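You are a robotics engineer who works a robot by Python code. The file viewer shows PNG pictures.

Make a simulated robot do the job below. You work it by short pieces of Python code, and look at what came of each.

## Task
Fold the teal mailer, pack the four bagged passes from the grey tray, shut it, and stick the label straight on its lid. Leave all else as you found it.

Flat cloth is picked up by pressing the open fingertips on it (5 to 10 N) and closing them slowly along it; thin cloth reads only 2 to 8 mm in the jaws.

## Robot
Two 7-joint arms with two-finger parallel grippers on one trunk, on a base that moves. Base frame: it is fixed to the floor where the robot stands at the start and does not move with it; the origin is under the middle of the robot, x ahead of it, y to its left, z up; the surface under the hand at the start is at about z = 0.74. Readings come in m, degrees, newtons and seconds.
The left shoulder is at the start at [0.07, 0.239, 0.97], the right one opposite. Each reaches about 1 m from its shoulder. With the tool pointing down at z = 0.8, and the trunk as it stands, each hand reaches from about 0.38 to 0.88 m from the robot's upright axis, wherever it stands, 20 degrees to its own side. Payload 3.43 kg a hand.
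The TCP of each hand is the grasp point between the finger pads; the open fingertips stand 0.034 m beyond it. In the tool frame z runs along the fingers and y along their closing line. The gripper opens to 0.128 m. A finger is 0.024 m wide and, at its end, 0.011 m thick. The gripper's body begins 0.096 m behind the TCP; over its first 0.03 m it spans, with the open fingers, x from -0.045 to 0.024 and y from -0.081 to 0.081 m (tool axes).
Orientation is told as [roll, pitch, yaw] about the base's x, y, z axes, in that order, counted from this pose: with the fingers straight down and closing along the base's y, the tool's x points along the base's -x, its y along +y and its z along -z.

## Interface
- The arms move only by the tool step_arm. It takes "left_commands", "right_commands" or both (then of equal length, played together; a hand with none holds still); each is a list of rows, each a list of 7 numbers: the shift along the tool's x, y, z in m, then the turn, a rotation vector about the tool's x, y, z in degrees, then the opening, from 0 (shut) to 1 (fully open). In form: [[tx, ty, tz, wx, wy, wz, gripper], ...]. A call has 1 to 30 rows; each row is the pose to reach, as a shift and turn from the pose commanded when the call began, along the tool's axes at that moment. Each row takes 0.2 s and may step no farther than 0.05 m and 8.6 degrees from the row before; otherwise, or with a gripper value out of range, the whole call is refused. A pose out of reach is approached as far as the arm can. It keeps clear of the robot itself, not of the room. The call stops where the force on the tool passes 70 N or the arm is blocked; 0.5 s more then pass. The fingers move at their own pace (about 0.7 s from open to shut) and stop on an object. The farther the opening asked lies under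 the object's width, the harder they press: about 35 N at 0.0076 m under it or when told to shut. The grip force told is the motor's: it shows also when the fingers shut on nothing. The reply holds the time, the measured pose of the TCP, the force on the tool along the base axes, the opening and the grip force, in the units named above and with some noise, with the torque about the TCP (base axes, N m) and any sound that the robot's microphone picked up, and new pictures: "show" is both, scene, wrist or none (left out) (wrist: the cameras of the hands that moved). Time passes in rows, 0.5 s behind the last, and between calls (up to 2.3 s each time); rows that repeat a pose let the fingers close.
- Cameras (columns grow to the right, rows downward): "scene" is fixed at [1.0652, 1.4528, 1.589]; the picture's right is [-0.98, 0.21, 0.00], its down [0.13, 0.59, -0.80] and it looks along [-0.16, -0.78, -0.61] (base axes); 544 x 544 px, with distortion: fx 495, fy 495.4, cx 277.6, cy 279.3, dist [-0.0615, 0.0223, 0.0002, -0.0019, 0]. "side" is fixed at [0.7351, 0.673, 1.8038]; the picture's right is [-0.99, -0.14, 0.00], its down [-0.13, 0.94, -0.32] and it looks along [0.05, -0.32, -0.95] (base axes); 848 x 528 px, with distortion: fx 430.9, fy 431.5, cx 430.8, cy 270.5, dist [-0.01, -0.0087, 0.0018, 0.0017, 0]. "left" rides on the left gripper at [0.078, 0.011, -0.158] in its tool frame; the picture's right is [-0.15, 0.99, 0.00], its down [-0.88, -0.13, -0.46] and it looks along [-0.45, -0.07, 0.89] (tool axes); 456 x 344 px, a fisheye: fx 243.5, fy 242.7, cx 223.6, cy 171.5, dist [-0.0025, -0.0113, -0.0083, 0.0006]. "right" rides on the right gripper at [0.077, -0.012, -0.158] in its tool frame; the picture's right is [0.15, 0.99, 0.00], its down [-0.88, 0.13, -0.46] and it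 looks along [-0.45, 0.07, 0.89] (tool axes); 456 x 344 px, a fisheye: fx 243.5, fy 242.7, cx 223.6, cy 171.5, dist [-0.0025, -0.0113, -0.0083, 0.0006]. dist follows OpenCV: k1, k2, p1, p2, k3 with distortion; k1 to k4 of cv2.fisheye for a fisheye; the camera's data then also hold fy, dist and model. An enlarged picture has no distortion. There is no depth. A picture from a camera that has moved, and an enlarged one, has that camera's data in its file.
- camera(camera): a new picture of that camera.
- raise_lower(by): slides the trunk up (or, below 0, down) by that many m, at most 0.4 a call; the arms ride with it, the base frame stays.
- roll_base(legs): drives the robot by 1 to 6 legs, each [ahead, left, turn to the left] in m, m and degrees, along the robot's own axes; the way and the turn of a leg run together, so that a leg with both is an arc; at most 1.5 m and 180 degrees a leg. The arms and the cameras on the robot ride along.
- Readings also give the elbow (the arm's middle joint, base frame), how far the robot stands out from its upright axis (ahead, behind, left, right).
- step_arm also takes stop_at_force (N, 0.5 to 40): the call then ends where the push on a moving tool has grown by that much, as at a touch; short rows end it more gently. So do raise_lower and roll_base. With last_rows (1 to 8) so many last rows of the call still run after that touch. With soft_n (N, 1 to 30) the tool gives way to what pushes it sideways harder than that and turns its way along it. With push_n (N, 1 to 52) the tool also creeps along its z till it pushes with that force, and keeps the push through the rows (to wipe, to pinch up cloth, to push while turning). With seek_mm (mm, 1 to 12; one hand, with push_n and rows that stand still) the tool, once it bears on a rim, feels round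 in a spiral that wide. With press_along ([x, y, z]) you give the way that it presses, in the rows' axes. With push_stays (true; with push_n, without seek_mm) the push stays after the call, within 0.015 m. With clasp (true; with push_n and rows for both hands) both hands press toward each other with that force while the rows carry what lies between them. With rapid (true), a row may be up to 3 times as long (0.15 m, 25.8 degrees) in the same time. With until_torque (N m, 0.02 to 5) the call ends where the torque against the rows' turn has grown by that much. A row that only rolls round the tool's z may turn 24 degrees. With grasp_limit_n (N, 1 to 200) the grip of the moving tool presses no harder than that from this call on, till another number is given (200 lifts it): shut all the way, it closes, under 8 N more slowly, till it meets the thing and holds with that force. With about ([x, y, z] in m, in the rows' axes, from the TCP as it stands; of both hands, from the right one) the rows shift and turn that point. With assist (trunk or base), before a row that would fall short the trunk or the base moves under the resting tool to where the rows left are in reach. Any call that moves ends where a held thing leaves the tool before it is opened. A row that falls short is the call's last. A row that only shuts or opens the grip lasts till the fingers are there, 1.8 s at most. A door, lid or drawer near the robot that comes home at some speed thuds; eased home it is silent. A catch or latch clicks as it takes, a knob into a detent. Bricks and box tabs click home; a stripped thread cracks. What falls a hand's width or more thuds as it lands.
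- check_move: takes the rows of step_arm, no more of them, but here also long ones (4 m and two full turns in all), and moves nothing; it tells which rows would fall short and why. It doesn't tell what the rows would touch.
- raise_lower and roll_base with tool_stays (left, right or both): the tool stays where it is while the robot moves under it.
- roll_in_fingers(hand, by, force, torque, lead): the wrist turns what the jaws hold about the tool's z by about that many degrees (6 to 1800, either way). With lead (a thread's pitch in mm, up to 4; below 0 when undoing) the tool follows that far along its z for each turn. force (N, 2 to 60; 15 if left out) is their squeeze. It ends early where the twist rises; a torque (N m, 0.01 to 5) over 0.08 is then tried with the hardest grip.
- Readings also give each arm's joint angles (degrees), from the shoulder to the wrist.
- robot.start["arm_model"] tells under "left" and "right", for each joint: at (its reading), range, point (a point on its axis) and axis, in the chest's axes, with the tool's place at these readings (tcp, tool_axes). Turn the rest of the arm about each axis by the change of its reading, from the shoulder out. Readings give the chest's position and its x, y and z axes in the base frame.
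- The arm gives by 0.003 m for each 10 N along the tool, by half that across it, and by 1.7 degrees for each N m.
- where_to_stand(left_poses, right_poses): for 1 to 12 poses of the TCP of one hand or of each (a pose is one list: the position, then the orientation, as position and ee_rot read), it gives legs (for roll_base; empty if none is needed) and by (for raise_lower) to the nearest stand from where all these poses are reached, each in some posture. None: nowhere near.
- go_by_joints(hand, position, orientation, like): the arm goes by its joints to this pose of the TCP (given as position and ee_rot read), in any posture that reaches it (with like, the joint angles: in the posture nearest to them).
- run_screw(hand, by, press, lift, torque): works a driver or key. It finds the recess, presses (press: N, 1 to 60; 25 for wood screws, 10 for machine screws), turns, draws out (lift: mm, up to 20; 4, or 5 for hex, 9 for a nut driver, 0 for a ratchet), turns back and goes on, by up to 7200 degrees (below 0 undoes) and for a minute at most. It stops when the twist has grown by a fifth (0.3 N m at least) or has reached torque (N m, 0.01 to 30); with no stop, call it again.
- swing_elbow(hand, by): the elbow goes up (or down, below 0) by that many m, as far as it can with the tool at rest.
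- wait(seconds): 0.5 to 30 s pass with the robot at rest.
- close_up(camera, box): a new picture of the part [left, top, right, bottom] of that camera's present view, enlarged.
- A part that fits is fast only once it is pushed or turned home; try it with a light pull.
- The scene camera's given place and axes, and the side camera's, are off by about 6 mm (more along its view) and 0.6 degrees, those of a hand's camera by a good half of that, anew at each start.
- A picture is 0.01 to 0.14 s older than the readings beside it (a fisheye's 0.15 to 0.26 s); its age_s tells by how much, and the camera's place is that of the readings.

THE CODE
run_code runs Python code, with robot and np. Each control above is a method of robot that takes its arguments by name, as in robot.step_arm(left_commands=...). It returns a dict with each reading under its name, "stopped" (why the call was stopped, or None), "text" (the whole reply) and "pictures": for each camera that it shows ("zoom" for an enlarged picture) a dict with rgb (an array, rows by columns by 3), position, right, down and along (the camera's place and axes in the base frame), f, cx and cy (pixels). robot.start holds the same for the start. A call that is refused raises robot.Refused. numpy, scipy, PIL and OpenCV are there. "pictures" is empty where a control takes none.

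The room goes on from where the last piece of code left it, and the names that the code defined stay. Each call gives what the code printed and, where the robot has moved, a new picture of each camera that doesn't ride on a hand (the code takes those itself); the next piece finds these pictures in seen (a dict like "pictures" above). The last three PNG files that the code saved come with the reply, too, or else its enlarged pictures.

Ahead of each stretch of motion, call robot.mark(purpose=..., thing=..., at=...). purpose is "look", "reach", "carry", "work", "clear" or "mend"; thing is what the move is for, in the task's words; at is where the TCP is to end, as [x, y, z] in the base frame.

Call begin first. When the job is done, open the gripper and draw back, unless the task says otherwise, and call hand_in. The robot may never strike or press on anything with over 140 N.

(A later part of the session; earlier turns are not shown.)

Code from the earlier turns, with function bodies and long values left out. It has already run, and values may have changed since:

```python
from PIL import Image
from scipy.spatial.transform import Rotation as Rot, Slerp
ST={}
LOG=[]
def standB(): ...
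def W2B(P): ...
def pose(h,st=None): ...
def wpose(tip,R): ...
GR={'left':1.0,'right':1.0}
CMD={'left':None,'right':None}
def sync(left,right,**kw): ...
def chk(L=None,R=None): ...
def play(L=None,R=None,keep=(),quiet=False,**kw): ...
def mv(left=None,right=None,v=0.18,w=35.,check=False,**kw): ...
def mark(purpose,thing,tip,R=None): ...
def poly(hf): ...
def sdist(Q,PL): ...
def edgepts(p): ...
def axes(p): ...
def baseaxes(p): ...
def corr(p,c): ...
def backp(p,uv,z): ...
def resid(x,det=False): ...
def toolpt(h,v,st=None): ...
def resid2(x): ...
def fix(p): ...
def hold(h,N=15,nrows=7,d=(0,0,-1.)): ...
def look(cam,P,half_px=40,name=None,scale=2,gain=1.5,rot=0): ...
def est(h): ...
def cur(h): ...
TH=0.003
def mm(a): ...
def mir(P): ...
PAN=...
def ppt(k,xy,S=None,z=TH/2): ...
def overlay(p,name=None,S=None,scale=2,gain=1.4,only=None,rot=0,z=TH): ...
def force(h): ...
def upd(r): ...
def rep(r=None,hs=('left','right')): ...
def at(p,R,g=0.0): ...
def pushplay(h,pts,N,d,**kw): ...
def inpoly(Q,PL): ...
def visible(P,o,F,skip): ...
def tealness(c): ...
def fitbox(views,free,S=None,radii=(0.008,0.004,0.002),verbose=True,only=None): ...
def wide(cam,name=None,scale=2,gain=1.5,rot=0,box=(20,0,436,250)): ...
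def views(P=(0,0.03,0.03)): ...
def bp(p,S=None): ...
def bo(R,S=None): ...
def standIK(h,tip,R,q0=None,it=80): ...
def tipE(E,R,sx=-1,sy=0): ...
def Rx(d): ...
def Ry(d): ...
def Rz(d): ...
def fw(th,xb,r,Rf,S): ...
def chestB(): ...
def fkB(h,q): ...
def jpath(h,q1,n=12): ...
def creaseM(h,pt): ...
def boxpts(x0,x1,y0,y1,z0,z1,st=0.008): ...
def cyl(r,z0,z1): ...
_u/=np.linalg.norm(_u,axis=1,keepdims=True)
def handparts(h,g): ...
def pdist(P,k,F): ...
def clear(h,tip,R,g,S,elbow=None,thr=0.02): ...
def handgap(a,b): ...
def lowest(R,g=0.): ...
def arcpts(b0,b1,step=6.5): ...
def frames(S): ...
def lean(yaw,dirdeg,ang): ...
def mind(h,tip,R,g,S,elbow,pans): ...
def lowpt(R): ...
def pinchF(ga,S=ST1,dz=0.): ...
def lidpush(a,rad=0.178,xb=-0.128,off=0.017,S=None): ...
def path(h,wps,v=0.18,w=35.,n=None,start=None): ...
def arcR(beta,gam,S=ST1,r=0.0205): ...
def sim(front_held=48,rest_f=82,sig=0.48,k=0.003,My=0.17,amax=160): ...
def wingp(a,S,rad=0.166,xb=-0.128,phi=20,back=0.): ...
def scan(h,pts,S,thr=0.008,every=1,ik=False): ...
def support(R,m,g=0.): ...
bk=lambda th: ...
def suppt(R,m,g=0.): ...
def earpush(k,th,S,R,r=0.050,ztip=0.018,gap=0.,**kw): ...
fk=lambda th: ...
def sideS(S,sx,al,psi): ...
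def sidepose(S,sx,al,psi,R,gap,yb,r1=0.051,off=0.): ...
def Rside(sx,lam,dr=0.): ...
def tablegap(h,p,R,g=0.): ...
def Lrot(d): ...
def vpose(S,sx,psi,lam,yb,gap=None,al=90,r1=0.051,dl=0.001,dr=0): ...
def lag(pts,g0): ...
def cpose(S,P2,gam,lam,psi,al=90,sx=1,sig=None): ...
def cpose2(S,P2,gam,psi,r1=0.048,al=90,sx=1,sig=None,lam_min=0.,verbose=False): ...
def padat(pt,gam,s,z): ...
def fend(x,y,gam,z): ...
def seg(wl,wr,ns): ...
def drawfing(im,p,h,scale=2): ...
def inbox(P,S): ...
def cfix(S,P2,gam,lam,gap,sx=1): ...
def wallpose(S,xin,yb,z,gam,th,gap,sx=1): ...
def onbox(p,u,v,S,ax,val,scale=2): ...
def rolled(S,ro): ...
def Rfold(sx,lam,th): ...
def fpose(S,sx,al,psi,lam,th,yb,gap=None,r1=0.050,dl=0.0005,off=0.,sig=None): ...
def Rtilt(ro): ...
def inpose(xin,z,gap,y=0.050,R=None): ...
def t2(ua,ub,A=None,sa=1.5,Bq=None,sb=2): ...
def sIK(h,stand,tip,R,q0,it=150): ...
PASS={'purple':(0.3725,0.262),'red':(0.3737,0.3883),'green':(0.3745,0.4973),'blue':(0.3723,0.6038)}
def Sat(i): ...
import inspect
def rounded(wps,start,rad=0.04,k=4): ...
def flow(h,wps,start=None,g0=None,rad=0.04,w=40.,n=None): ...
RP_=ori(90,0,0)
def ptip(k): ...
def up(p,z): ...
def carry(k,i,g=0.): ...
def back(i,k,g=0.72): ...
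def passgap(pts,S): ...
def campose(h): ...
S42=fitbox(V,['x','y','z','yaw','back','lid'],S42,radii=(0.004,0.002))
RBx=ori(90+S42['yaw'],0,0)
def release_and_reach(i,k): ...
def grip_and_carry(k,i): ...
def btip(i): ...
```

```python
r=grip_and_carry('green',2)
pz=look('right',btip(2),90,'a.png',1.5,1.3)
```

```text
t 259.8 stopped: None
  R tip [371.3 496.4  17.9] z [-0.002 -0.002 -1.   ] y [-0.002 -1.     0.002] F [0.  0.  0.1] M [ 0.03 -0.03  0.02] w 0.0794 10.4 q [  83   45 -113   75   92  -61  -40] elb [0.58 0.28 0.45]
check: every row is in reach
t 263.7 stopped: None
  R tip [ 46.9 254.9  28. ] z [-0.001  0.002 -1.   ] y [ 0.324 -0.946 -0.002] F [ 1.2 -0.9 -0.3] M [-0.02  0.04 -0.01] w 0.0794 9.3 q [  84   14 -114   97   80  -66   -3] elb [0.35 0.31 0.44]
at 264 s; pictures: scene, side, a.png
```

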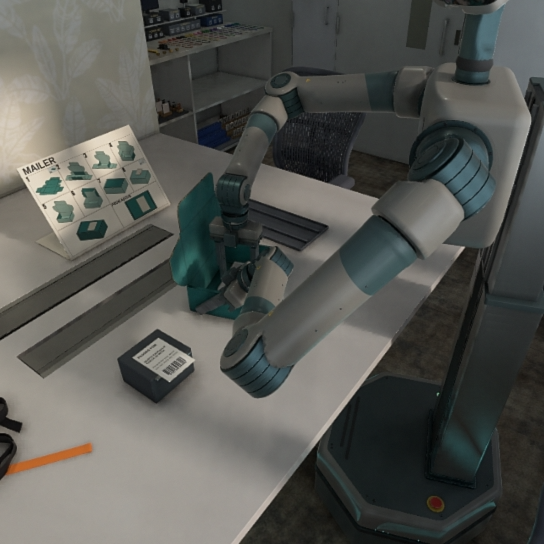

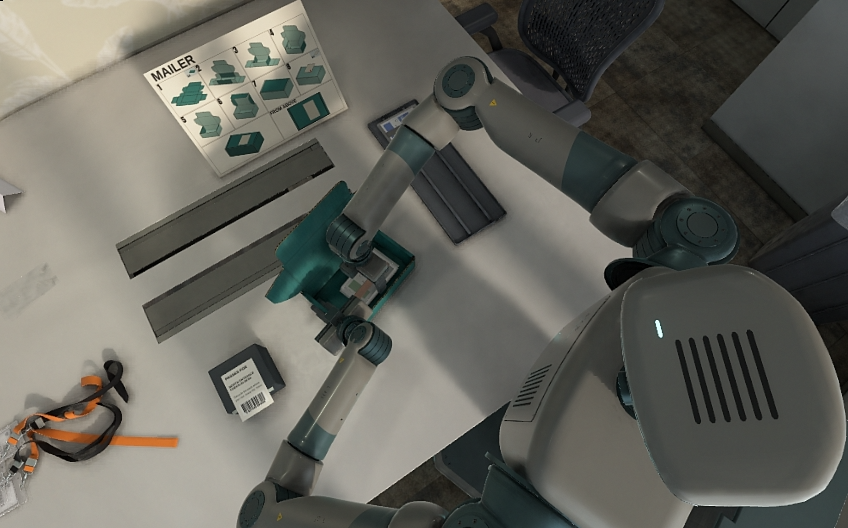

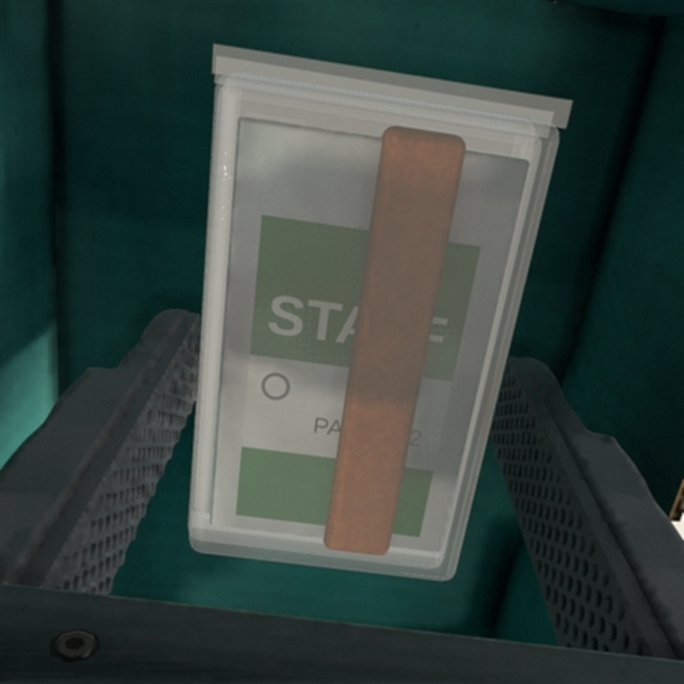

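```python
ZG=0.0157
r=release_and_reach(2,'blue')
pz=look('right',(*PASS['blue'],0.02),80,'a.png',1.5,1.4)
ps=look('side',(0.034,0.258,0.03),70,'b.png',1.2,1.8)
```

```text
check: every row is in reach
t 268.7 stopped: None
  R tip [371.5 604.2  16.3] z [-0.003  0.004 -1.   ] y [-0.004 -1.    -0.003] F [-0.5 -0.6 -0.4] M [-0.01  0.01  0.01] w 0.0926 0.0 q [  77   31 -106   36  102  -68  -66] elb [0.47 0.3  0.41]
at 269 s; pictures: scene, side, a.png, b.png
```

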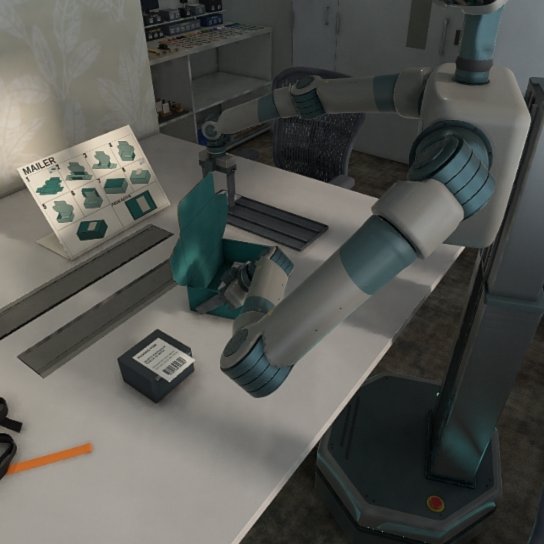

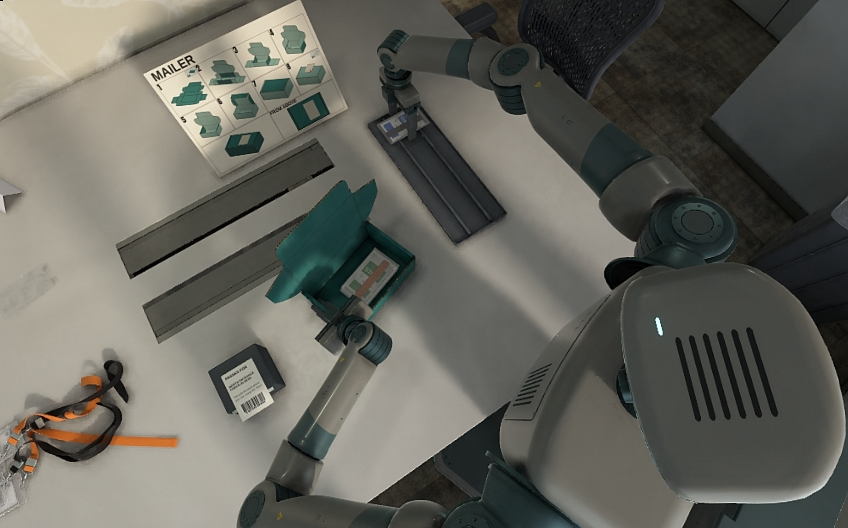

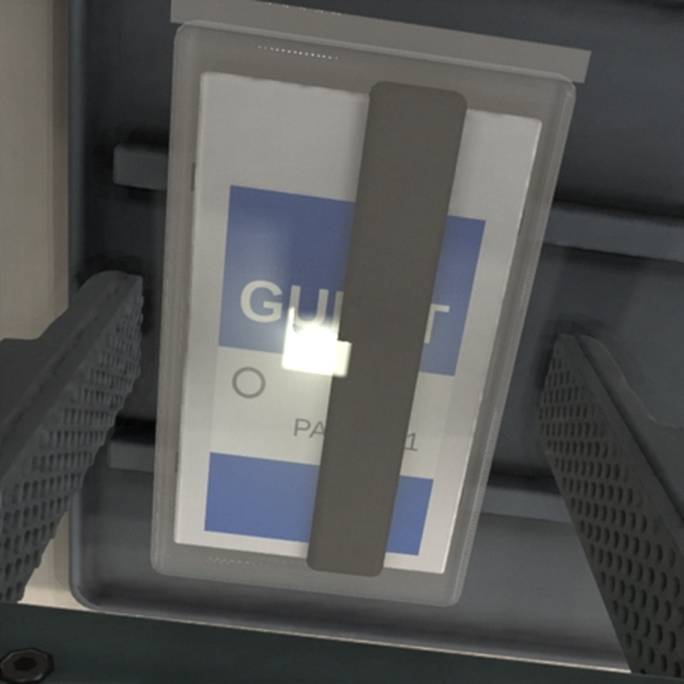

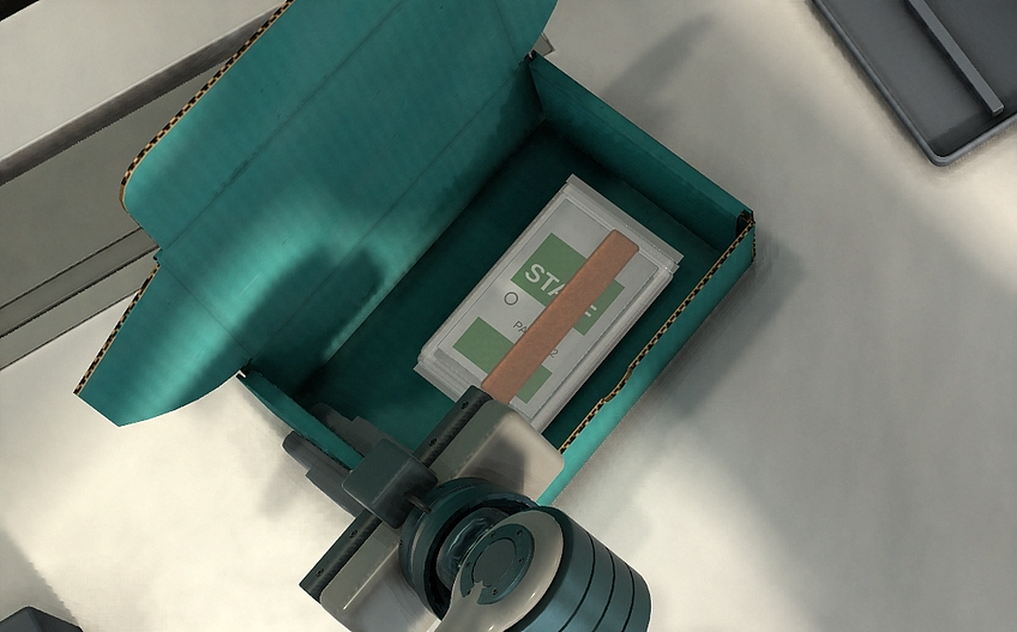

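```python
def btip(i): return bp((0.015,-0.008,[0.0053,0.0150,0.0275,0.0368][i]),S42)
r=grip_and_carry('blue',3)
pz=look('right',btip(3),90,'a.png',1.5,1.3)
```

```text
t 269.9 stopped: None
  R tip [370.9 604.5  16.8] z [-0.003  0.    -1.   ] y [-0.005 -1.     0.   ] F [-0.1  0.3  0.3] M [ 0.04  0.03 -0.04] w 0.0795 10.1 q [  77   30 -106   35  102  -68  -66] elb [0.47 0.3  0.41]
check: every row is in reach
t 274.4 stopped: None
  R tip [ 49.2 253.8  38.9] z [-0.003  0.003 -1.   ] y [ 0.319 -0.948 -0.003] F [ 0.2 -0.5 -0.6] M [-0.03 -0.03  0.03] w 0.0795 10.0 q [  84   15 -114   98   80  -66   -2] elb [0.35 0.31 0.45]
at 274 s; pictures: scene, side, a.png
```

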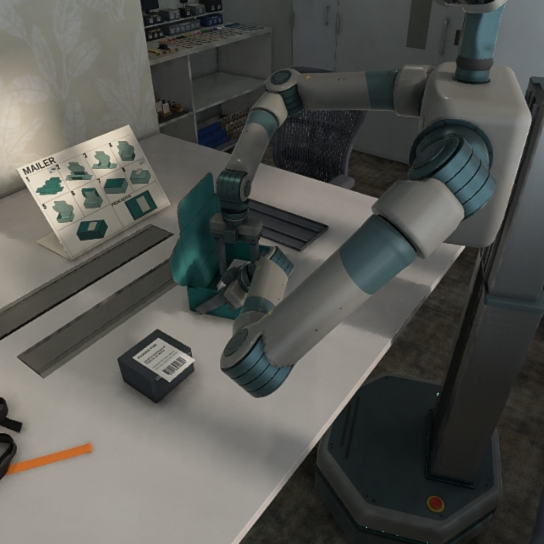

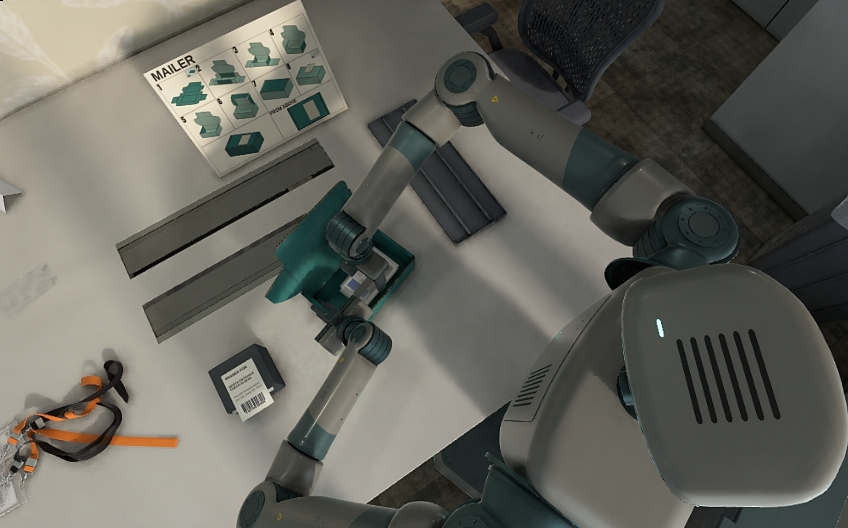

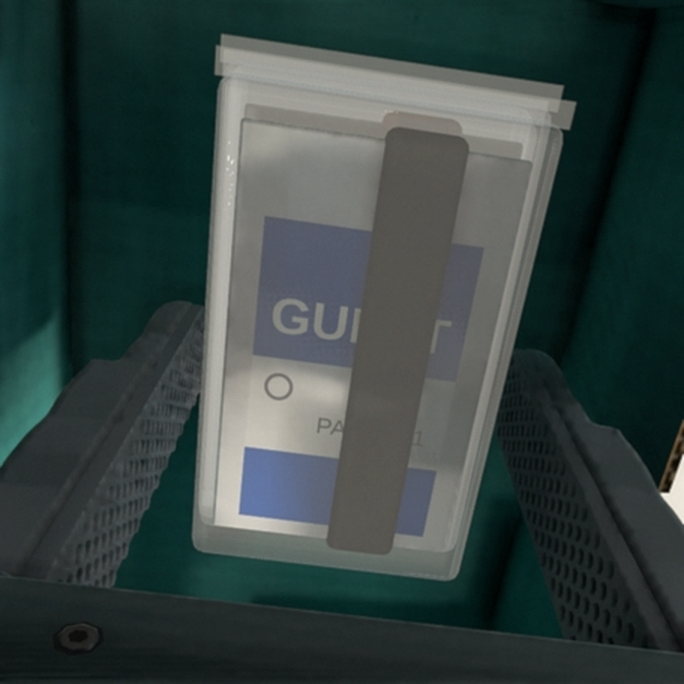

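```python
S43=dict(S42); S43.update(wR=0.,wL=0.,tuck=0.)
def St(S,**k): S=dict(S); S.update(k); return S
def tuckpin(S,th,x=0.064,r=0.038,fam=-1,tilt=0.):
    Rk,t=frames(St(S,tuck=th))['tuck']; tip=Rk@np.array([x,0.3035+r,TH/2])+t
    z=-Rk[:,0]*np.cos(np.radians(tilt))-Rk[:,1]*np.sin(np.radians(tilt)); xx=fam*(Rk[:,1]*np.cos(np.radians(tilt))-Rk[:,0]*np.sin(np.radians(tilt)))
    return tip,np.c_[xx,np.cross(z,xx),z]
def wingpin(S,sg,om,phi,s=0.092,d=0.032,lam=35.,back=0.,fam=1):
    k='wR' if sg>0 else 'wL'; Rk,t=frames(St(S,**{k:om,'lid':phi}))[k]; l=np.radians(lam)
    tip=Rk@np.array([sg*(0.1065+d),0.1545+s,TH/2])+t; sh=Rk[:,1]; dh=sg*Rk[:,0]
    z=-(np.cos(l)*sh+np.sin(l)*dh); xx=fam*(-np.sin(l)*sh+np.cos(l)*dh)
    return tip-back*z,np.c_[xx,np.cross(z,xx),z]
for fam in(-1,1):
    print('fam',fam); q=None
    for th in(0,30,60,90,115):
        p,R=tuckpin(S43,th,fam=fam); q,e,er,el=standIK('right',p,R,q,200); print(th,(p*1000).round(),q,e,er,el,clear('right',p,R,0.03,St(S43,tuck=th),el,0.015))
for h,sg in(('right',1),('left',-1)):
    q=None; print(h)
    for om,phi in((0,0),(30,0),(60,0),(92,0),(92,25),(92,50)):
        p,R=wingpin(S43,sg,om,phi); q,e,er,el=standIK(h,p,R,q,200); print(om,phi,(p*1000).round(),q,e,er,el,clear(h,p,R,0.03,St(S43,tuck=58,wR=om,wL=om,lid=phi),el,0.02))
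```

```text
fam -1
0 [ 68. 357. 267.] [ 32.  24. -18.  84. 116. -75. -69.] 0.0 0.0 [0.5  0.16 0.19] ['finger-back -1', 'finger-tuck 0', 'body-tuck -1', 'cam-tuck 4']
30 [ 74. 339. 262.] [ 29.  21. -13.  88. 111. -78. -96.] 0.0 0.0 [0.49 0.14 0.17] ['finger-back 0', 'finger-tuck 0', 'body-tuck -1', 'cam-tuck 4']
60 [ 79. 325. 249.] [  26.   19.   -9.   89.  109.  -80. -126.] 0.0 0.0 [0.48 0.12 0.15] ['finger-tuck 0', 'body-tuck -1', 'cam-tuck 3']
90 [ 80. 320. 230.] [  24.   15.   -5.   89.  105.  -85. -157.] 0.0 0.0 [0.46 0.11 0.14] ['finger-tuck 0']
115 [ 79. 323. 214.] [  24.    5.    9.   86.   94.  -98. -172.] 0.0 10.7 [0.39 0.09 0.13] ['finger-lid 13', 'finger-tuck 0', 'finger-wR 13', 'body-tuck -1', 'cam-tuck 3']
fam 1
0 [ 68. 357. 267.] [  88.   40. -127.   84. -146.  -56.   44.] 0.0 0.0 [0.55 0.3  0.47] ['finger-back -1', 'finger-tuck 0', 'body-tuck -1']
30 [ 74. 339. 262.] [  88.   41. -127.   88. -146.  -54.   12.] 0.0 0.0 [0.56 0.29 0.47] ['finger-back 0', 'finger-tuck 0', 'body-tuck -1']
60 [ 79. 325. 249.] [  86.   42. -127.   89. -146.  -54.  -20.] 0.0 0.0 [0.56 0.29 0.46] ['finger-tuck 0', 'body-tuck -1']
90 [ 80. 320. 230.] [  84.   42. -127.   89. -146.  -54.  -52.] 0.0 0.0 [0.56 0.29 0.45] ['finger-tuck 0']
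115 [ 79. 323. 214.] [  82.   41. -127.   86. -146.  -55.  -77.] 0.0 0.0 [0.56 0.29 0.44] ['finger-lid 13', 'finger-tuck 0', 'finger-wR 13', 'body-tuck -1']
right
0 0 [139. 378. 172.] [ 68.  44. -74.  93. 101. -67. -47.] 0.0 0.0 [0.58 0.27 0.39] ['finger-wR 0']
30 0 [140. 361. 172.] [ 64.  49. -73. 113.  74. -60.   2.] 0.0 0.0 [0.62 0.25 0.38] ['finger-wR 0']
60 0 [133. 347. 173.] [ 65.  45. -78. 125.  47. -73.  51.] 0.0 0.0 [0.59 0.26 0.37] ['finger-wR 0']
92 0 [118. 337. 173.] [ 79.  31. -96. 125.  43. -91.  99.] 0.0 0.0 [0.48 0.3  0.43] ['finger-tuck 16', 'finger-wR 0']
92 25 [130. 303. 151.] [  34.   28.  -71.  134.  -15. -102.   72.] 0.0 0.0 [0.51 0.16 0.19] ['finger-tuck 16', 'finger-wR 0']
92 50 [138. 280. 117.] [  3.  24. -57. 122. -62. -67.  75.] 0.0 0.0 [ 0.55 -0.03  0.1 ] ['finger-tuck 16', 'finger-wR 0']
left
0 0 [-123.  289.  172.] [ 70.  43. -76.  90. 103. -68. -51.] 0.0 0.0 [-0.39 -0.07  0.4 ] ['finger-wL 0']
30 0 [-114.  275.  172.] [ 65.  49. -73. 111.  77. -59.  -3.] 0.0 0.0 [-0.4  -0.12  0.38] ['finger-wL 0']
60 0 [-99. 268. 173.] [ 65.  45. -77. 123.  49. -71.  47.] 0.0 0.0 [-0.39 -0.1   0.37] ['finger-wL 0']
92 0 [-81. 269. 173.] [ 78.  32. -94. 124.  42. -90.  95.] 0.0 0.0 [-0.34  0.    0.42] ['finger-tuck 16', 'finger-wL 0']
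92 25 [-70. 235. 151.] [ 36.  30. -72. 134. -13. -99.  73.] 0.0 0.0 [-0.28 -0.12  0.2 ] ['finger-tuck 16', 'finger-wL 0']
92 50 [-62. 212. 117.] [  5.  26. -59. 122. -60. -66.  76.] 0.0 0.0 [-0.2  -0.29  0.11] ['finger-tuck 16', 'finger-wL 0']
at 274 s; pictures: none, as the robot has not moved
```

```python
p,R=tuckpin(S43,0); print(np.linalg.det(R),R.round(2),inbox(p,S43))
P=handparts('right',0.03)['body']@R.T+p; print(inbox(P,S43).min(0),inbox(P,S43).max(0))
```

```text
1.0000000000000002 [[ 0.01  0.32 -0.95]
 [-0.03 -0.95 -0.32]
 [-1.    0.03 -0.  ]] [ 64.   83.  266.9]
[192.   10.4 228.9] [299.  155.7 313.5]
at 274 s; pictures: none, as the robot has not moved
```

```python
F=frames(S43); R_,t_=F['tuck']; L=(P-t_)@R_; m=inpoly(L[:,:2],PAN['tuck'][3]); print(m.sum(),L[m][:5])
```

```text
0 []
at 274 s; pictures: none, as the robot has not moved
```

```python
print(pdist(P,'tuck',F).min(), clear('right',p,R,0.03,S43,None,0.015))
p,R=tuckpin(S43,0,fam=-1); print(clear('right',p,R,0.03,St(S43,tuck=0),np.array([0.5,0.16,0.19]),0.015))
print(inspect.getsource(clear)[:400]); print(_u.shape)
for n_,P_ in handparts('right',0.03).items():
    Q=P_@R.T+p; print(n_,[(k,round(pdist(Q,k,F).min()*1000)) for k in('back','tuck','wR')])
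```

```text
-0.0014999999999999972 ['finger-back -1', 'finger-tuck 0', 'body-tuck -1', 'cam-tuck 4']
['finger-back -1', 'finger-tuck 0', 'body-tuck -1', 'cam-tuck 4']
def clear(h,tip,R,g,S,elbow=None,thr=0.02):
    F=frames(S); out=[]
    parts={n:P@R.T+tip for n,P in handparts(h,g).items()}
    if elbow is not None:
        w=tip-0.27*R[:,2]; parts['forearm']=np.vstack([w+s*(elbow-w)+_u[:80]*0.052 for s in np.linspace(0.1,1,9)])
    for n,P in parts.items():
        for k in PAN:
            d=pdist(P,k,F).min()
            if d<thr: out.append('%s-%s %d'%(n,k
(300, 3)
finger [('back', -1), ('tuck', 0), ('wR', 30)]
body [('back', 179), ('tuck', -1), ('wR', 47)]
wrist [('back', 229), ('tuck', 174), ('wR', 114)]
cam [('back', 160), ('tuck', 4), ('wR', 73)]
at 274 s; pictures: none, as the robot has not moved
```

```python
def pdist(P,k,F):
    R,t=F[k]; L=(P-t)@R; ol=PAN[k][3]; Q=L[:,:2]; D=np.roll(ol,-1,0)-ol
    tt=np.clip(((Q[:,None]-ol)*D).sum(-1)/(D*D).sum(-1),0,1); d=np.linalg.norm(Q[:,None]-(ol+tt[...,None]*D),axis=-1).min(1)
    return np.hypot(d*(~inpoly(Q,ol)),L[:,2]-TH/2)-TH/2
p0,R0_=cur('right')
for fam in(-1,1):
  for tilt in(0,25):
    pg,Rg=tuckpin(S43,0,fam=fam,tilt=tilt)
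    mid=bp((0.17,-0.01,0.17),S43); pre=pg-0.06*Rg[:,2]
    w=[(up(p0,0.11),R0_,0.72),(mid,Slerp([0,1],Rot.from_matrix([R0_,Rg]))(0.4).as_matrix(),0.5),(pre,Rg,0.3),(pg,Rg,0.3)]+[(*tuckpin(S43,th,fam=fam,tilt=tilt),0.) for th in(30,60,90,100,110,58)]
    pw,Rw_=wingpin(S43,1,0,0); w+=[(pw-0.06*Rw_[:,2],Rw_,0.3)]+[(*wingpin(S43,1,om,ph),0.) for om,ph in((0,0),(30,0),(60,0),(92,0),(92,25),(92,50))]
    print(fam,tilt); chk(None,w)
```

```text
-1 0
check: right hand would fall short: row 9 (row 9: joint 7 at its end (1 is at the shoulder); short by 0.002 m and 4.0 degrees; another posture of the arm reaches the last pose; with assist the robot looks for a place from which the rows are in reach)
-1 25
check: every row is in reach
1 0
check: every row is in reach
1 25
check: every row is in reach
at 274 s; pictures: scene, side
```

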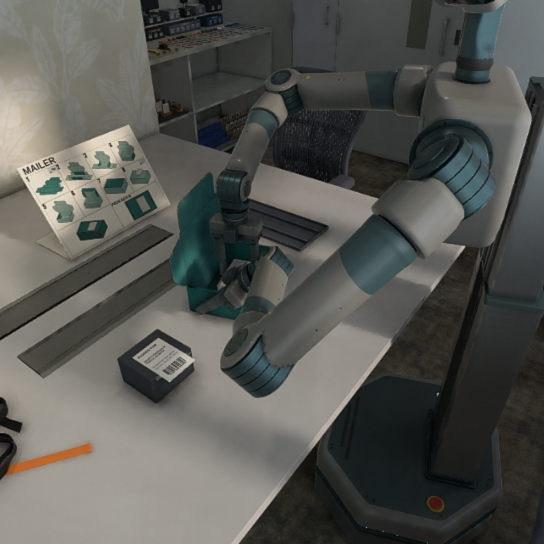

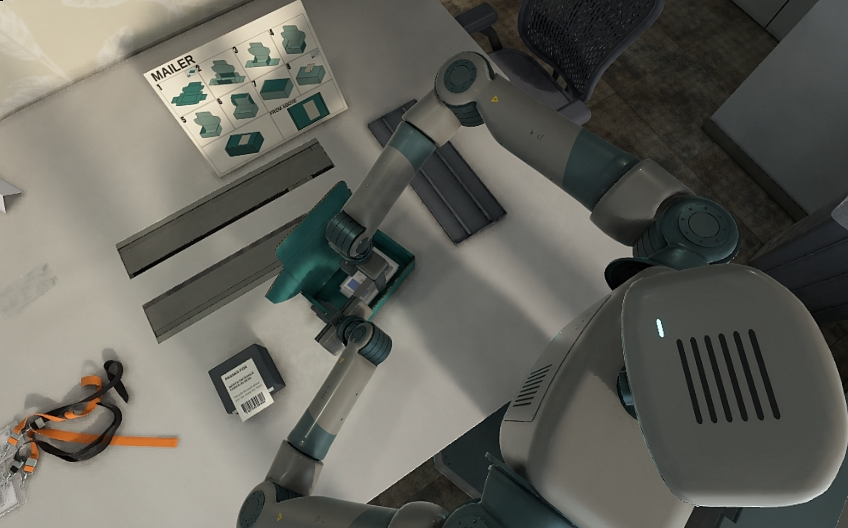

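```python
TK=dict(x=0.066,r=0.032,fam=-1,tilt=28)
pg,Rg=tuckpin(S43,0,**TK); p0,R0_=cur('right')
sl=Slerp([0,1],Rot.from_matrix([R0_,Rg]))
w=[(up(p0,0.095),R0_,0.72,0.16,0.02),(bp((0.085,-0.005,0.20),S43),sl(0.5).as_matrix(),0.5,0.22,0.04),(bp((0.142,0.040,0.285),S43),sl(0.92).as_matrix(),0.3,0.2,0.02),(pg-0.072*Rg[:,2],Rg,0.3,0.15,0.012),(pg,Rg,0.3,0.09)]
c=lag([(p0,R0_,0.72)]+flow('right',w,g0=0.72),0.72); print(len(c))
scan('right',c,S43,thr=0.02,ik=True)
tLn=(*pose('left'),0.07)
print([handgap(tLn,x) for x in c])
roll=[(*tuckpin(S43,th,**TK),0.) for th in np.linspace(0,110,12)]
scan('right',roll,lambda i:St(S43,tuck=i*10),thr=0.02,ik=True); print([handgap(tLn,x) for x in roll])
chk(None,c[::2]+roll)
```

```text
16
0 [ 51. 255.  37.] 0.72 [  76   17 -102   96   75  -76   -6] 0.0 [0.37 0.3  0.4 ] ['finger-front 9', 'body-lid 15']
1 [ 51. 255.  69.] 0.72 [ 77  18 -99  99  76 -80  -6] 0.0 [0.38 0.3  0.41] ['finger-front 15', 'body-lid 16', 'body-tuck 16']
2 [ 57. 258. 104.] 0.72 [ 79  21 -96 102  78 -80  -6] 0.0 [0.4  0.31 0.42] ['body-lid 16', 'body-tuck 16']
3 [ 74. 264. 132.] 0.72 [ 78  28 -91 107  80 -76 -10] 0.0 [0.46 0.31 0.42] ['body-tuck 16']
4 [ 91. 271. 159.] 0.64 [ 76  35 -86 111  83 -72 -15] 0.0 [0.51 0.3  0.42] ['body-tuck 15']
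5 [107. 279. 186.] 0.59 [ 74  42 -80 112  88 -68 -21] 0.0 [0.56 0.28 0.41] []
6 [121. 291. 213.] 0.53 [ 70  47 -74 111  95 -65 -29] 0.0 [0.59 0.27 0.4 ] []
7 [134. 308. 239.] 0.47 [ 66  50 -67 109 103 -64 -38] 0.0 [0.62 0.25 0.39] []
8 [146. 327. 265.] 0.41 [ 60  51 -58 105 110 -65 -46] 0.0 [0.63 0.24 0.37] []
9 [148. 351. 287.] 0.35 [ 55  49 -48  99 115 -69 -52] 0.0 [0.63 0.23 0.35] []
10 [132. 374. 293.] 0.3 [ 53  44 -43  93 114 -72 -54] 0.0 [0.6  0.24 0.33] []
11 [115. 374. 286.] 0.3 [ 51  41 -41  92 111 -73 -53] 0.0 [0.58 0.24 0.31] []
12 [100. 368. 278.] 0.3 [ 50  39 -40  92 109 -73 -52] 0.0 [0.57 0.24 0.3 ] ['finger-tuck 18']
13 [ 85. 363. 269.] 0.3 [ 49  37 -40  92 107 -72 -52] 0.0 [0.56 0.24 0.29] ['finger-tuck 18']
14 [ 70. 358. 261.] 0.3 [ 49  36 -40  92 105 -71 -51] 0.0 [0.55 0.23 0.29] ['finger-tuck 18']
15 [ 70. 358. 261.] 0.3 [ 49  36 -40  92 105 -71 -51] 0.0 [0.54 0.23 0.28] ['finger-tuck 18']
[40, 46, 55, 73, 94, 121, 151, 184, 219, 245, 253, 240, 224, 209, 194, 194]
0 [ 70. 358. 261.] 0.0 [ 62  43 -63  92 120 -57 -58] 0.0 [0.58 0.26 0.36] ['finger-lid 19', 'finger-tuck -1']
1 [ 72. 352. 261.] 0.0 [ 54  44 -54  98 110 -56 -59] 0.0 [0.59 0.24 0.33] ['finger-lid 19', 'finger-tuck -1']
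2 [ 73. 347. 259.] 0.0 [ 49  44 -49 104 102 -53 -63] 0.0 [0.6  0.22 0.31] ['finger-lid 19', 'finger-tuck -1']
3 [ 75. 342. 257.] 0.0 [ 44  44 -45 108  96 -49 -68] 0.0 [0.61 0.21 0.29] ['finger-lid 19', 'finger-tuck -1']
4 [ 76. 338. 254.] 0.0 [ 39  45 -43 112  91 -45 -74] 0.0 [0.62 0.19 0.27] ['finger-lid 20', 'finger-tuck -1']
5 [ 78. 334. 250.] 0.0 [ 35  45 -41 114  87 -40 -82] 0.0 [0.63 0.17 0.26] ['finger-lid 20', 'finger-tuck -1']
6 [ 79. 331. 246.] 0.0 [ 30  45 -40 115  85 -34 -92] 0.0 [0.63 0.15 0.24] ['finger-lid 20', 'finger-tuck -2']
7 [ 80. 329. 241.] 0.0 [  26   44  -39  115   87  -29 -105] 0.0 [0.64 0.14 0.23] ['finger-lid 20', 'finger-tuck -1']
8 [ 80. 327. 235.] 0.0 [  21   41  -34  114   92  -27 -123] 0.0 [0.63 0.11 0.2 ] ['finger-lid 20', 'finger-tuck -2']
9 [ 80. 326. 230.] 0.0 [  12   31  -21  112   95  -36 -143] 0.0 [0.59 0.06 0.15] ['finger-lid 20', 'finger-tuck -1']
10 [ 80. 327. 224.] 0.0 [   8   18   -8  109   95  -50 -160] 0.0 [0.52 0.01 0.1 ] ['finger-lid 18', 'finger-tuck -1']
11 [ 80. 328. 219.] 0.0 [   7    4    6  104   93  -66 -172] 0.0 [ 0.43 -0.02  0.08] ['finger-lid 15', 'finger-tuck -1']
[204, 201, 197, 194, 187, 181, 175, 170, 165, 161, 158, 156]
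check: every row is in reach
at 274 s; pictures: scene, side
```

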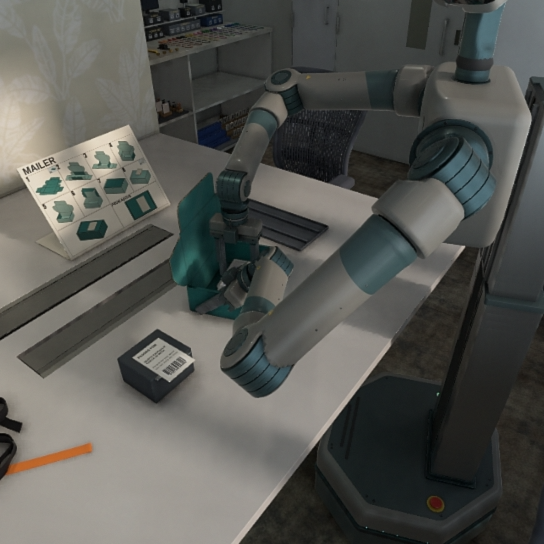

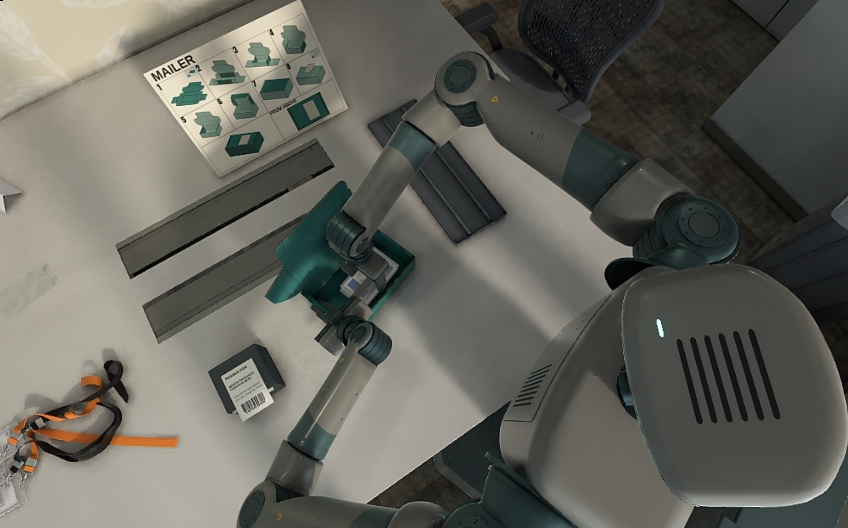

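```python
for tilt in(35,45,55,65):
    print('tilt',tilt); q=np.array([76,40,-95,100,95,-62,-30.])
    for th in range(0,111,10):
        p,R=tuckpin(S43,th,x=0.066,r=0.028,fam=-1,tilt=tilt); q,e,er,el=standIK('right',p,R,q,20)
        if th%20==0 or th==110: print(th,q.astype(int),e,er,el,clear('right',p,R,0.03,St(S43,tuck=th),el,0.012),handgap(tLn,(p,R,0.03)))
```

```text
tilt 35
0 [ 71  44 -75  94 119 -55 -54] 0.0 0.0 [0.58 0.27 0.4 ] ['finger-tuck 0'] 202
20 [ 66  49 -73 106 103 -42 -56] 0.0 0.0 [0.61 0.25 0.39] ['finger-tuck 0'] 195
40 [ 61  53 -73 116  81 -29 -55] 0.0 0.0 [0.64 0.23 0.37] ['finger-tuck 0'] 184
60 [ 50  54 -69 120  53 -19 -52] 0.0 0.0 [0.66 0.2  0.33] ['finger-tuck 0'] 174
80 [ 35  51 -59 119  31  -9 -57] 0.0 0.0 [0.66 0.16 0.27] ['finger-tuck 0'] 165
100 [ 25  46 -52 112  18   6 -67] 0.0 0.0 [0.65 0.13 0.23] ['finger-tuck 0'] 159
110 [ 22  43 -50 107  12  15 -73] 0.0 0.0 [0.64 0.11 0.21] ['finger-lid 11', 'finger-tuck 0'] 158
tilt 45
0 [ 77  42 -79  95 112 -59 -45] 0.0 0.0 [0.56 0.29 0.44] ['finger-tuck 0'] 203
20 [ 75  48 -80 110  91 -46 -39] 0.0 0.0 [0.6  0.27 0.43] ['finger-tuck 0'] 194
40 [ 68  52 -79 121  59 -37 -29] 0.0 0.0 [0.63 0.25 0.4 ] ['finger-tuck 0'] 183
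60 [ 53  53 -72 127  26 -33 -23] 0.0 0.0 [0.65 0.21 0.34] ['finger-tuck 0'] 173
80 [ 34  50 -61 125  -5 -24 -23] 0.0 0.0 [0.65 0.16 0.26] ['finger-tuck 0'] 165
100 [ 15  40 -42 117 -32  -6 -26] 0.0 0.0 [0.63 0.08 0.18] ['finger-tuck 0'] 159
110 [  7  30 -30 111 -41   9 -31] 0.0 0.0 [0.59 0.02 0.13] ['finger-tuck 0'] 158
tilt 55
0 [ 83  39 -83  95 106 -65 -37] 0.0 0.0 [0.53 0.3  0.46] ['finger-tuck 0'] 204
20 [ 81  45 -84 112  82 -53 -27] 0.0 0.0 [0.58 0.28 0.46] ['finger-tuck 0'] 193
40 [ 74  48 -83 126  49 -50 -14] 0.0 0.0 [0.6  0.27 0.42] ['finger-tuck 0'] 182
60 [ 59  49 -80 132  14 -50  -9] 0.0 0.0 [0.62 0.24 0.35] ['finger-tuck 0'] 172
80 [ 43  48 -75 130 -20 -44  -7] 0.0 0.0 [0.63 0.19 0.28] ['finger-tuck 0'] 163
100 [ 25  44 -63 120 -60 -32   4] 0.0 0.0 [0.63 0.12 0.21] ['finger-tuck 0'] 154
110 [ 19  40 -57 113 -89 -27  22] 0.0 0.0 [0.62 0.09 0.18] ['finger-tuck 0'] 148
tilt 65
0 [ 88  34 -87  94 102 -71 -31] 0.0 0.0 [0.5  0.31 0.49] ['finger-tuck 0'] 202
20 [ 87  40 -89 113  77 -61 -17] 0.0 0.0 [0.54 0.3  0.49] ['finger-tuck 0'] 192
40 [ 81  43 -90 128  44 -62  -3] 0.0 0.0 [0.57 0.29 0.45] ['finger-tuck 0'] 181
60 [ 68  44 -90 135  10 -67   1] 0.0 0.0 [0.58 0.27 0.38] ['finger-tuck 0'] 172
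80 [ 53  44 -90 133 -25 -66   0] 0.0 0.0 [0.59 0.23 0.3 ] ['finger-tuck 0'] 153
100 [ 41  42 -87 122 -59 -59   8] 0.0 0.0 [0.6  0.18 0.25] ['finger-tuck 0'] 132
110 [ 37  40 -86 114 -76 -58  15] 0.0 0.0 [0.59 0.17 0.23] ['finger-tuck 0'] 125
at 274 s; pictures: none, as the robot has not moved
```

```python
TK=dict(x=0.058,r=0.026,fam=-1,tilt=60)
pg,Rg=tuckpin(S43,0,**TK); p0,R0_=cur('right')
sl=Slerp([0,1],Rot.from_matrix([R0_,Rg]))
pre=tuckpin(S43,0,x=0.130,r=0.048,fam=-1,tilt=60)[0]
w=[(up(p0,0.095),R0_,0.72,0.16,0.02),(bp((0.085,-0.005,0.19),S43),sl(0.5).as_matrix(),0.5,0.22,0.04),(bp((0.135,0.045,0.268),S43),Rg,0.3,0.2,0.02),(pre,Rg,0.3,0.15,0.012),(pg,Rg,0.3,0.10)]
c=lag([(p0,R0_,0.72)]+flow('right',w,g0=0.72),0.72)[:-1]; print(len(c))
for i,x in enumerate(c): print(i,inbox(x[0],S43),round(x[2],2),clear('right',*x,S43,None,0.016),handgap(tLn,x))
r=chk(None,c+[(*tuckpin(S43,th,**TK),0.) for th in range(15,111,15)])
```

```text
14
0 [15.  -8.  36.8] 0.72 ['finger-front 9', 'body-lid 15'] 40
1 [15.  -8.  66.4] 0.72 ['finger-front 14', 'body-lid 15'] 46
2 [19.9 -7.8 98.6] 0.72 [] 52
3 [ 41.4  -6.9 130.9] 0.72 ['body-tuck 15'] 74
4 [ 64.5  -5.6 162.3] 0.64 ['body-tuck 14'] 100
5 [ 86.    0.8 192.6] 0.56 [] 132
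6 [104.7  14.7 220.7] 0.49 [] 165
7 [122.   32.  247.7] 0.42 ['finger-tuck 14'] 199
8 [132.8  53.8 268.9] 0.35 [] 228
9 [128.5  79.  275.3] 0.3 [] 240
10 [111.1  83.1 271.1] 0.3 [] 228
11 [ 93.4  83.  265.7] 0.3 [] 214
12 [ 75.7  82.8 260.3] 0.3 [] 200
13 [ 58.   82.7 254.9] 0.3 [] 188
check: every row is in reach
at 274 s; pictures: scene, side
```

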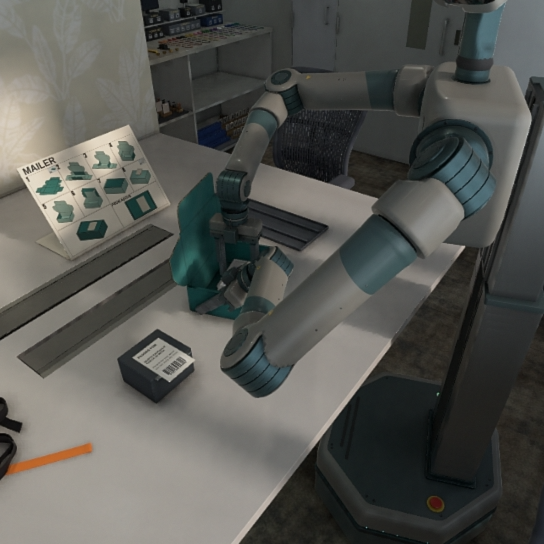

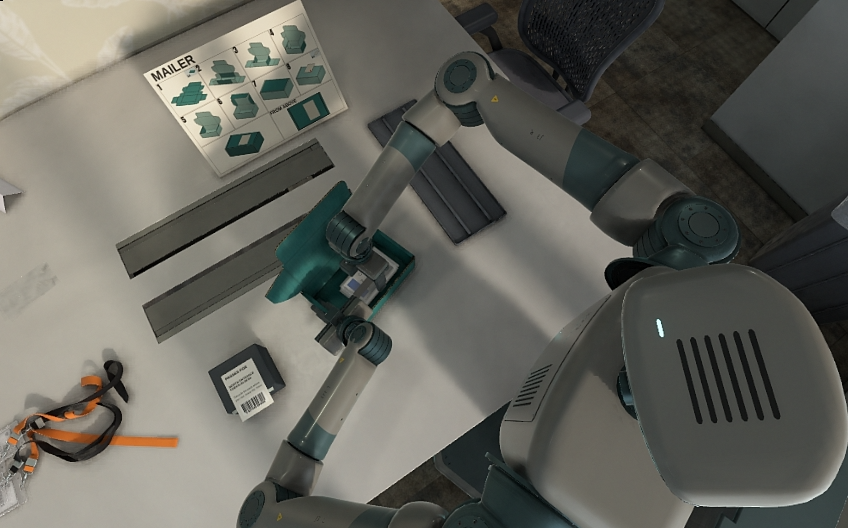

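```python
pre=tuckpin(S43,0,x=0.138,r=0.050,fam=-1,tilt=60)[0]
w=[(up(p0,0.095),R0_,0.72,0.16,0.02),(bp((0.088,-0.008,0.19),S43),sl(0.5).as_matrix(),0.5,0.22,0.04),(bp((0.142,0.045,0.270),S43),Rg,0.3,0.2,0.02),(pre,Rg,0.3,0.14,0.012),(pg,Rg,0.3,0.10)]
c=lag([(p0,R0_,0.72)]+flow('right',w,g0=0.72),0.72)[:-1]
mark('reach','tuck flap of the mailer',pg,Rg)
r=play(None,c,keep=['right'])
print(inbox(pose('right')[0],S43),inbox(pg,S43))
V=[look('side',(0.034,0.258,0.1),130),look('scene',(0.034,0.258,0.1),120),wide('left'),wide('right')]
S44=fitbox(V,['x','y','z','yaw','back','lid','tuck','wR','wL'],S43,radii=(0.004,0.002))
overlay(V[0],'a.png',S44,1.3); im=overlay(V[3],None,S44,2); Image.fromarray(drawfing(im,V[3],'right',2)).save('b.png')
```

```text
t 278.1 stopped: None
  R tip [ 62.7 354.5 256.4] z [-0.464 -0.178 -0.867] y [ 0.319 -0.948  0.024] F [0.2 0.2 0.3] M [ 0.03  0.   -0.01] w 0.0538 0.0 q [ 92  36 -96  96 109 -61 -34] elb [0.51 0.3  0.52]
[ 58.3  82.1 256.4] [ 58.   82.7 254.9]
fit {'x': '33.2(0.1)', 'y': '257.8(0.1)', 'z': '0.9(0.1)', 'yaw': '19.1(0.1)', 'back': '88.8(0.2)', 'lid': '-1.3(0.4)', 'tuck': '2.4(0.4)', 'wR': '1.8(0.4)', 'wL': '0.2(0.4)'} n 1402 med 1.16
at 279 s; pictures: scene, side, a.png, b.png
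```

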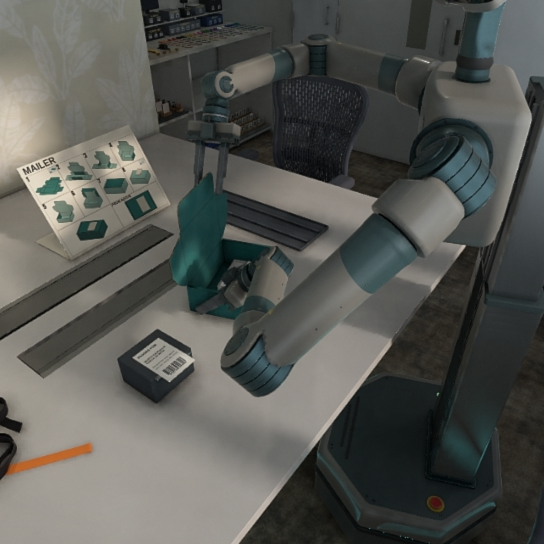

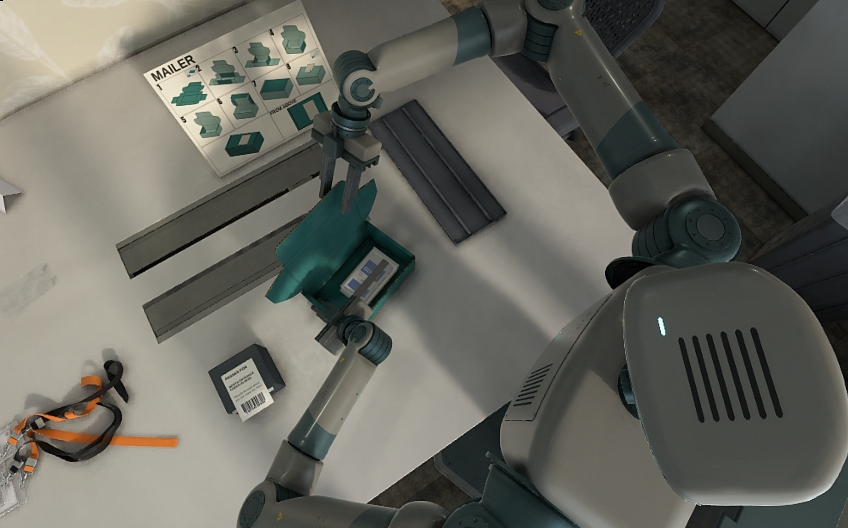

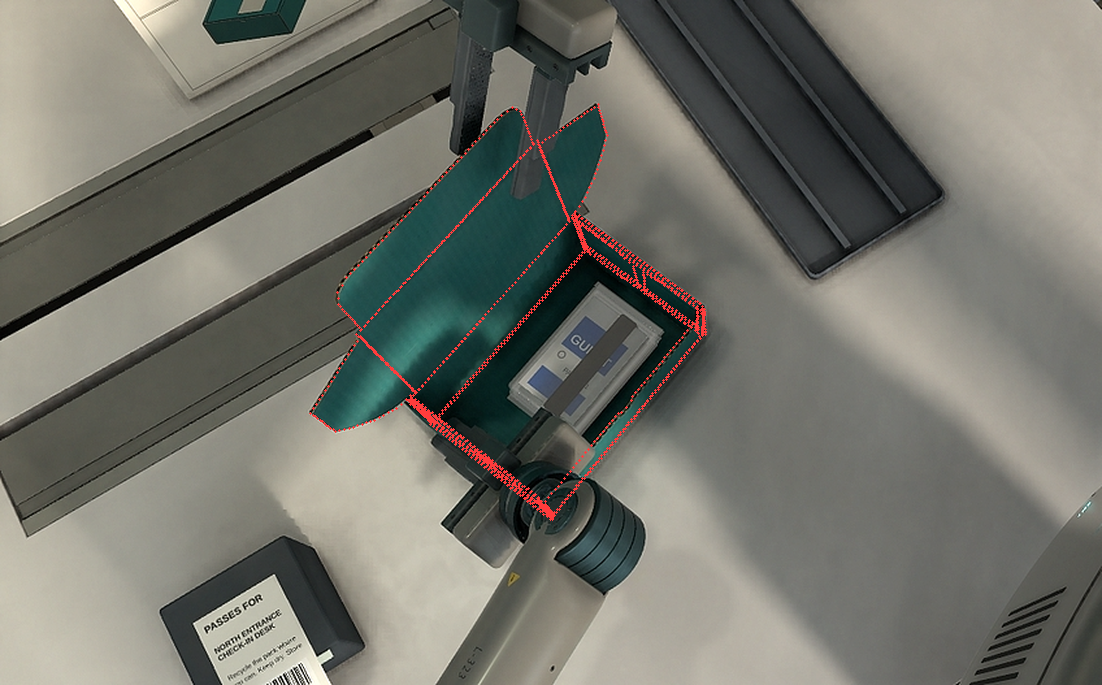

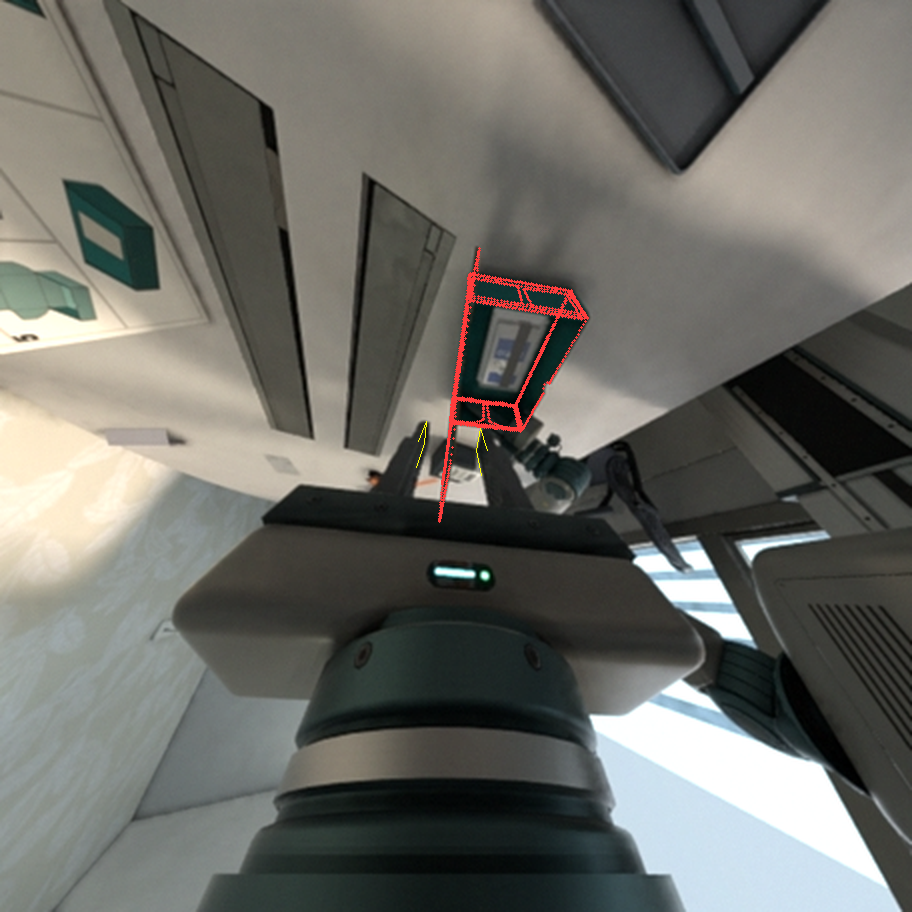

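```python
print(GR)
mark('work','tuck flap of the mailer',*tuckpin(S43,108,**TK))
r=play(None,[(pg,Rg,0.)],keep=['right'],grasp_limit_n=30)
assert ST['right_grip_width']<0.005
ths=list(np.cumsum([3,5,6]+[7]*12+[6,4]))
c=[(*tuckpin(S43,th,**TK),0.) for th in ths]; print(ths[-1])
r=play(None,c,keep=['right']); rep(None,['left'])
V=[look('side',(0.034,0.258,0.1),130),look('scene',(0.034,0.258,0.1),120),wide('left'),wide('right')]
S45=fitbox(V,['x','y','z','yaw','back','lid','tuck','wR','wL'],St(S44,tuck=105),radii=(0.008,0.004,0.002))
overlay(V[0],'a.png',S45,1.3); overlay(V[1],'b.png',S45,1.5); overlay(V[3],'c.png',S45,2)
```

```text
{'left': 0.0, 'right': 0.30112783650237174}
t 280.4 stopped: None
  R tip [ 63.  354.3 256.6] z [-0.468 -0.183 -0.865] y [ 0.323 -0.946  0.026] F [-0.1 -0.1  0.3] M [-0.03 -0.03 -0.01] w 0.0023 35.1 q [ 92  36 -95  96 109 -61 -34] elb [0.51 0.3  0.52]
108
t 284.2 stopped: None
  R tip [ 68.4 331.3 222.5] z [-0.745  0.621  0.245] y [-0.095  0.264 -0.96 ] F [-1.  -1.6 -0.6] M [-0.14  0.02  0.26] w 0.0023 35.6 q [ 48  42 -98 116 -73 -60  20] elb [0.59 0.2  0.27]
  L tip [-93.6 268.9  14.4] z [-0.246  0.707 -0.663] y [-0.945 -0.326  0.003] F [1.4 2.5 0.6] M [-0.21 -0.13  0.27] w 0.009 19.7 q [ 45  33 -87 115  -2 -82  87] elb [-0.31 -0.1   0.24]
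fit {'x': '33.7(0.1)', 'y': '260.2(0.1)', 'z': '-0.3(0.1)', 'yaw': '19.4(0.1)', 'back': '88.1(0.3)', 'lid': '0.8(0.5)', 'tuck': '110.2(0.5)', 'wR': '1.9(0.4)', 'wL': '1.5(0.3)'} n 1293 med 1.04
at 284 s; pictures: scene, side, a.png, b.png, c.png
```

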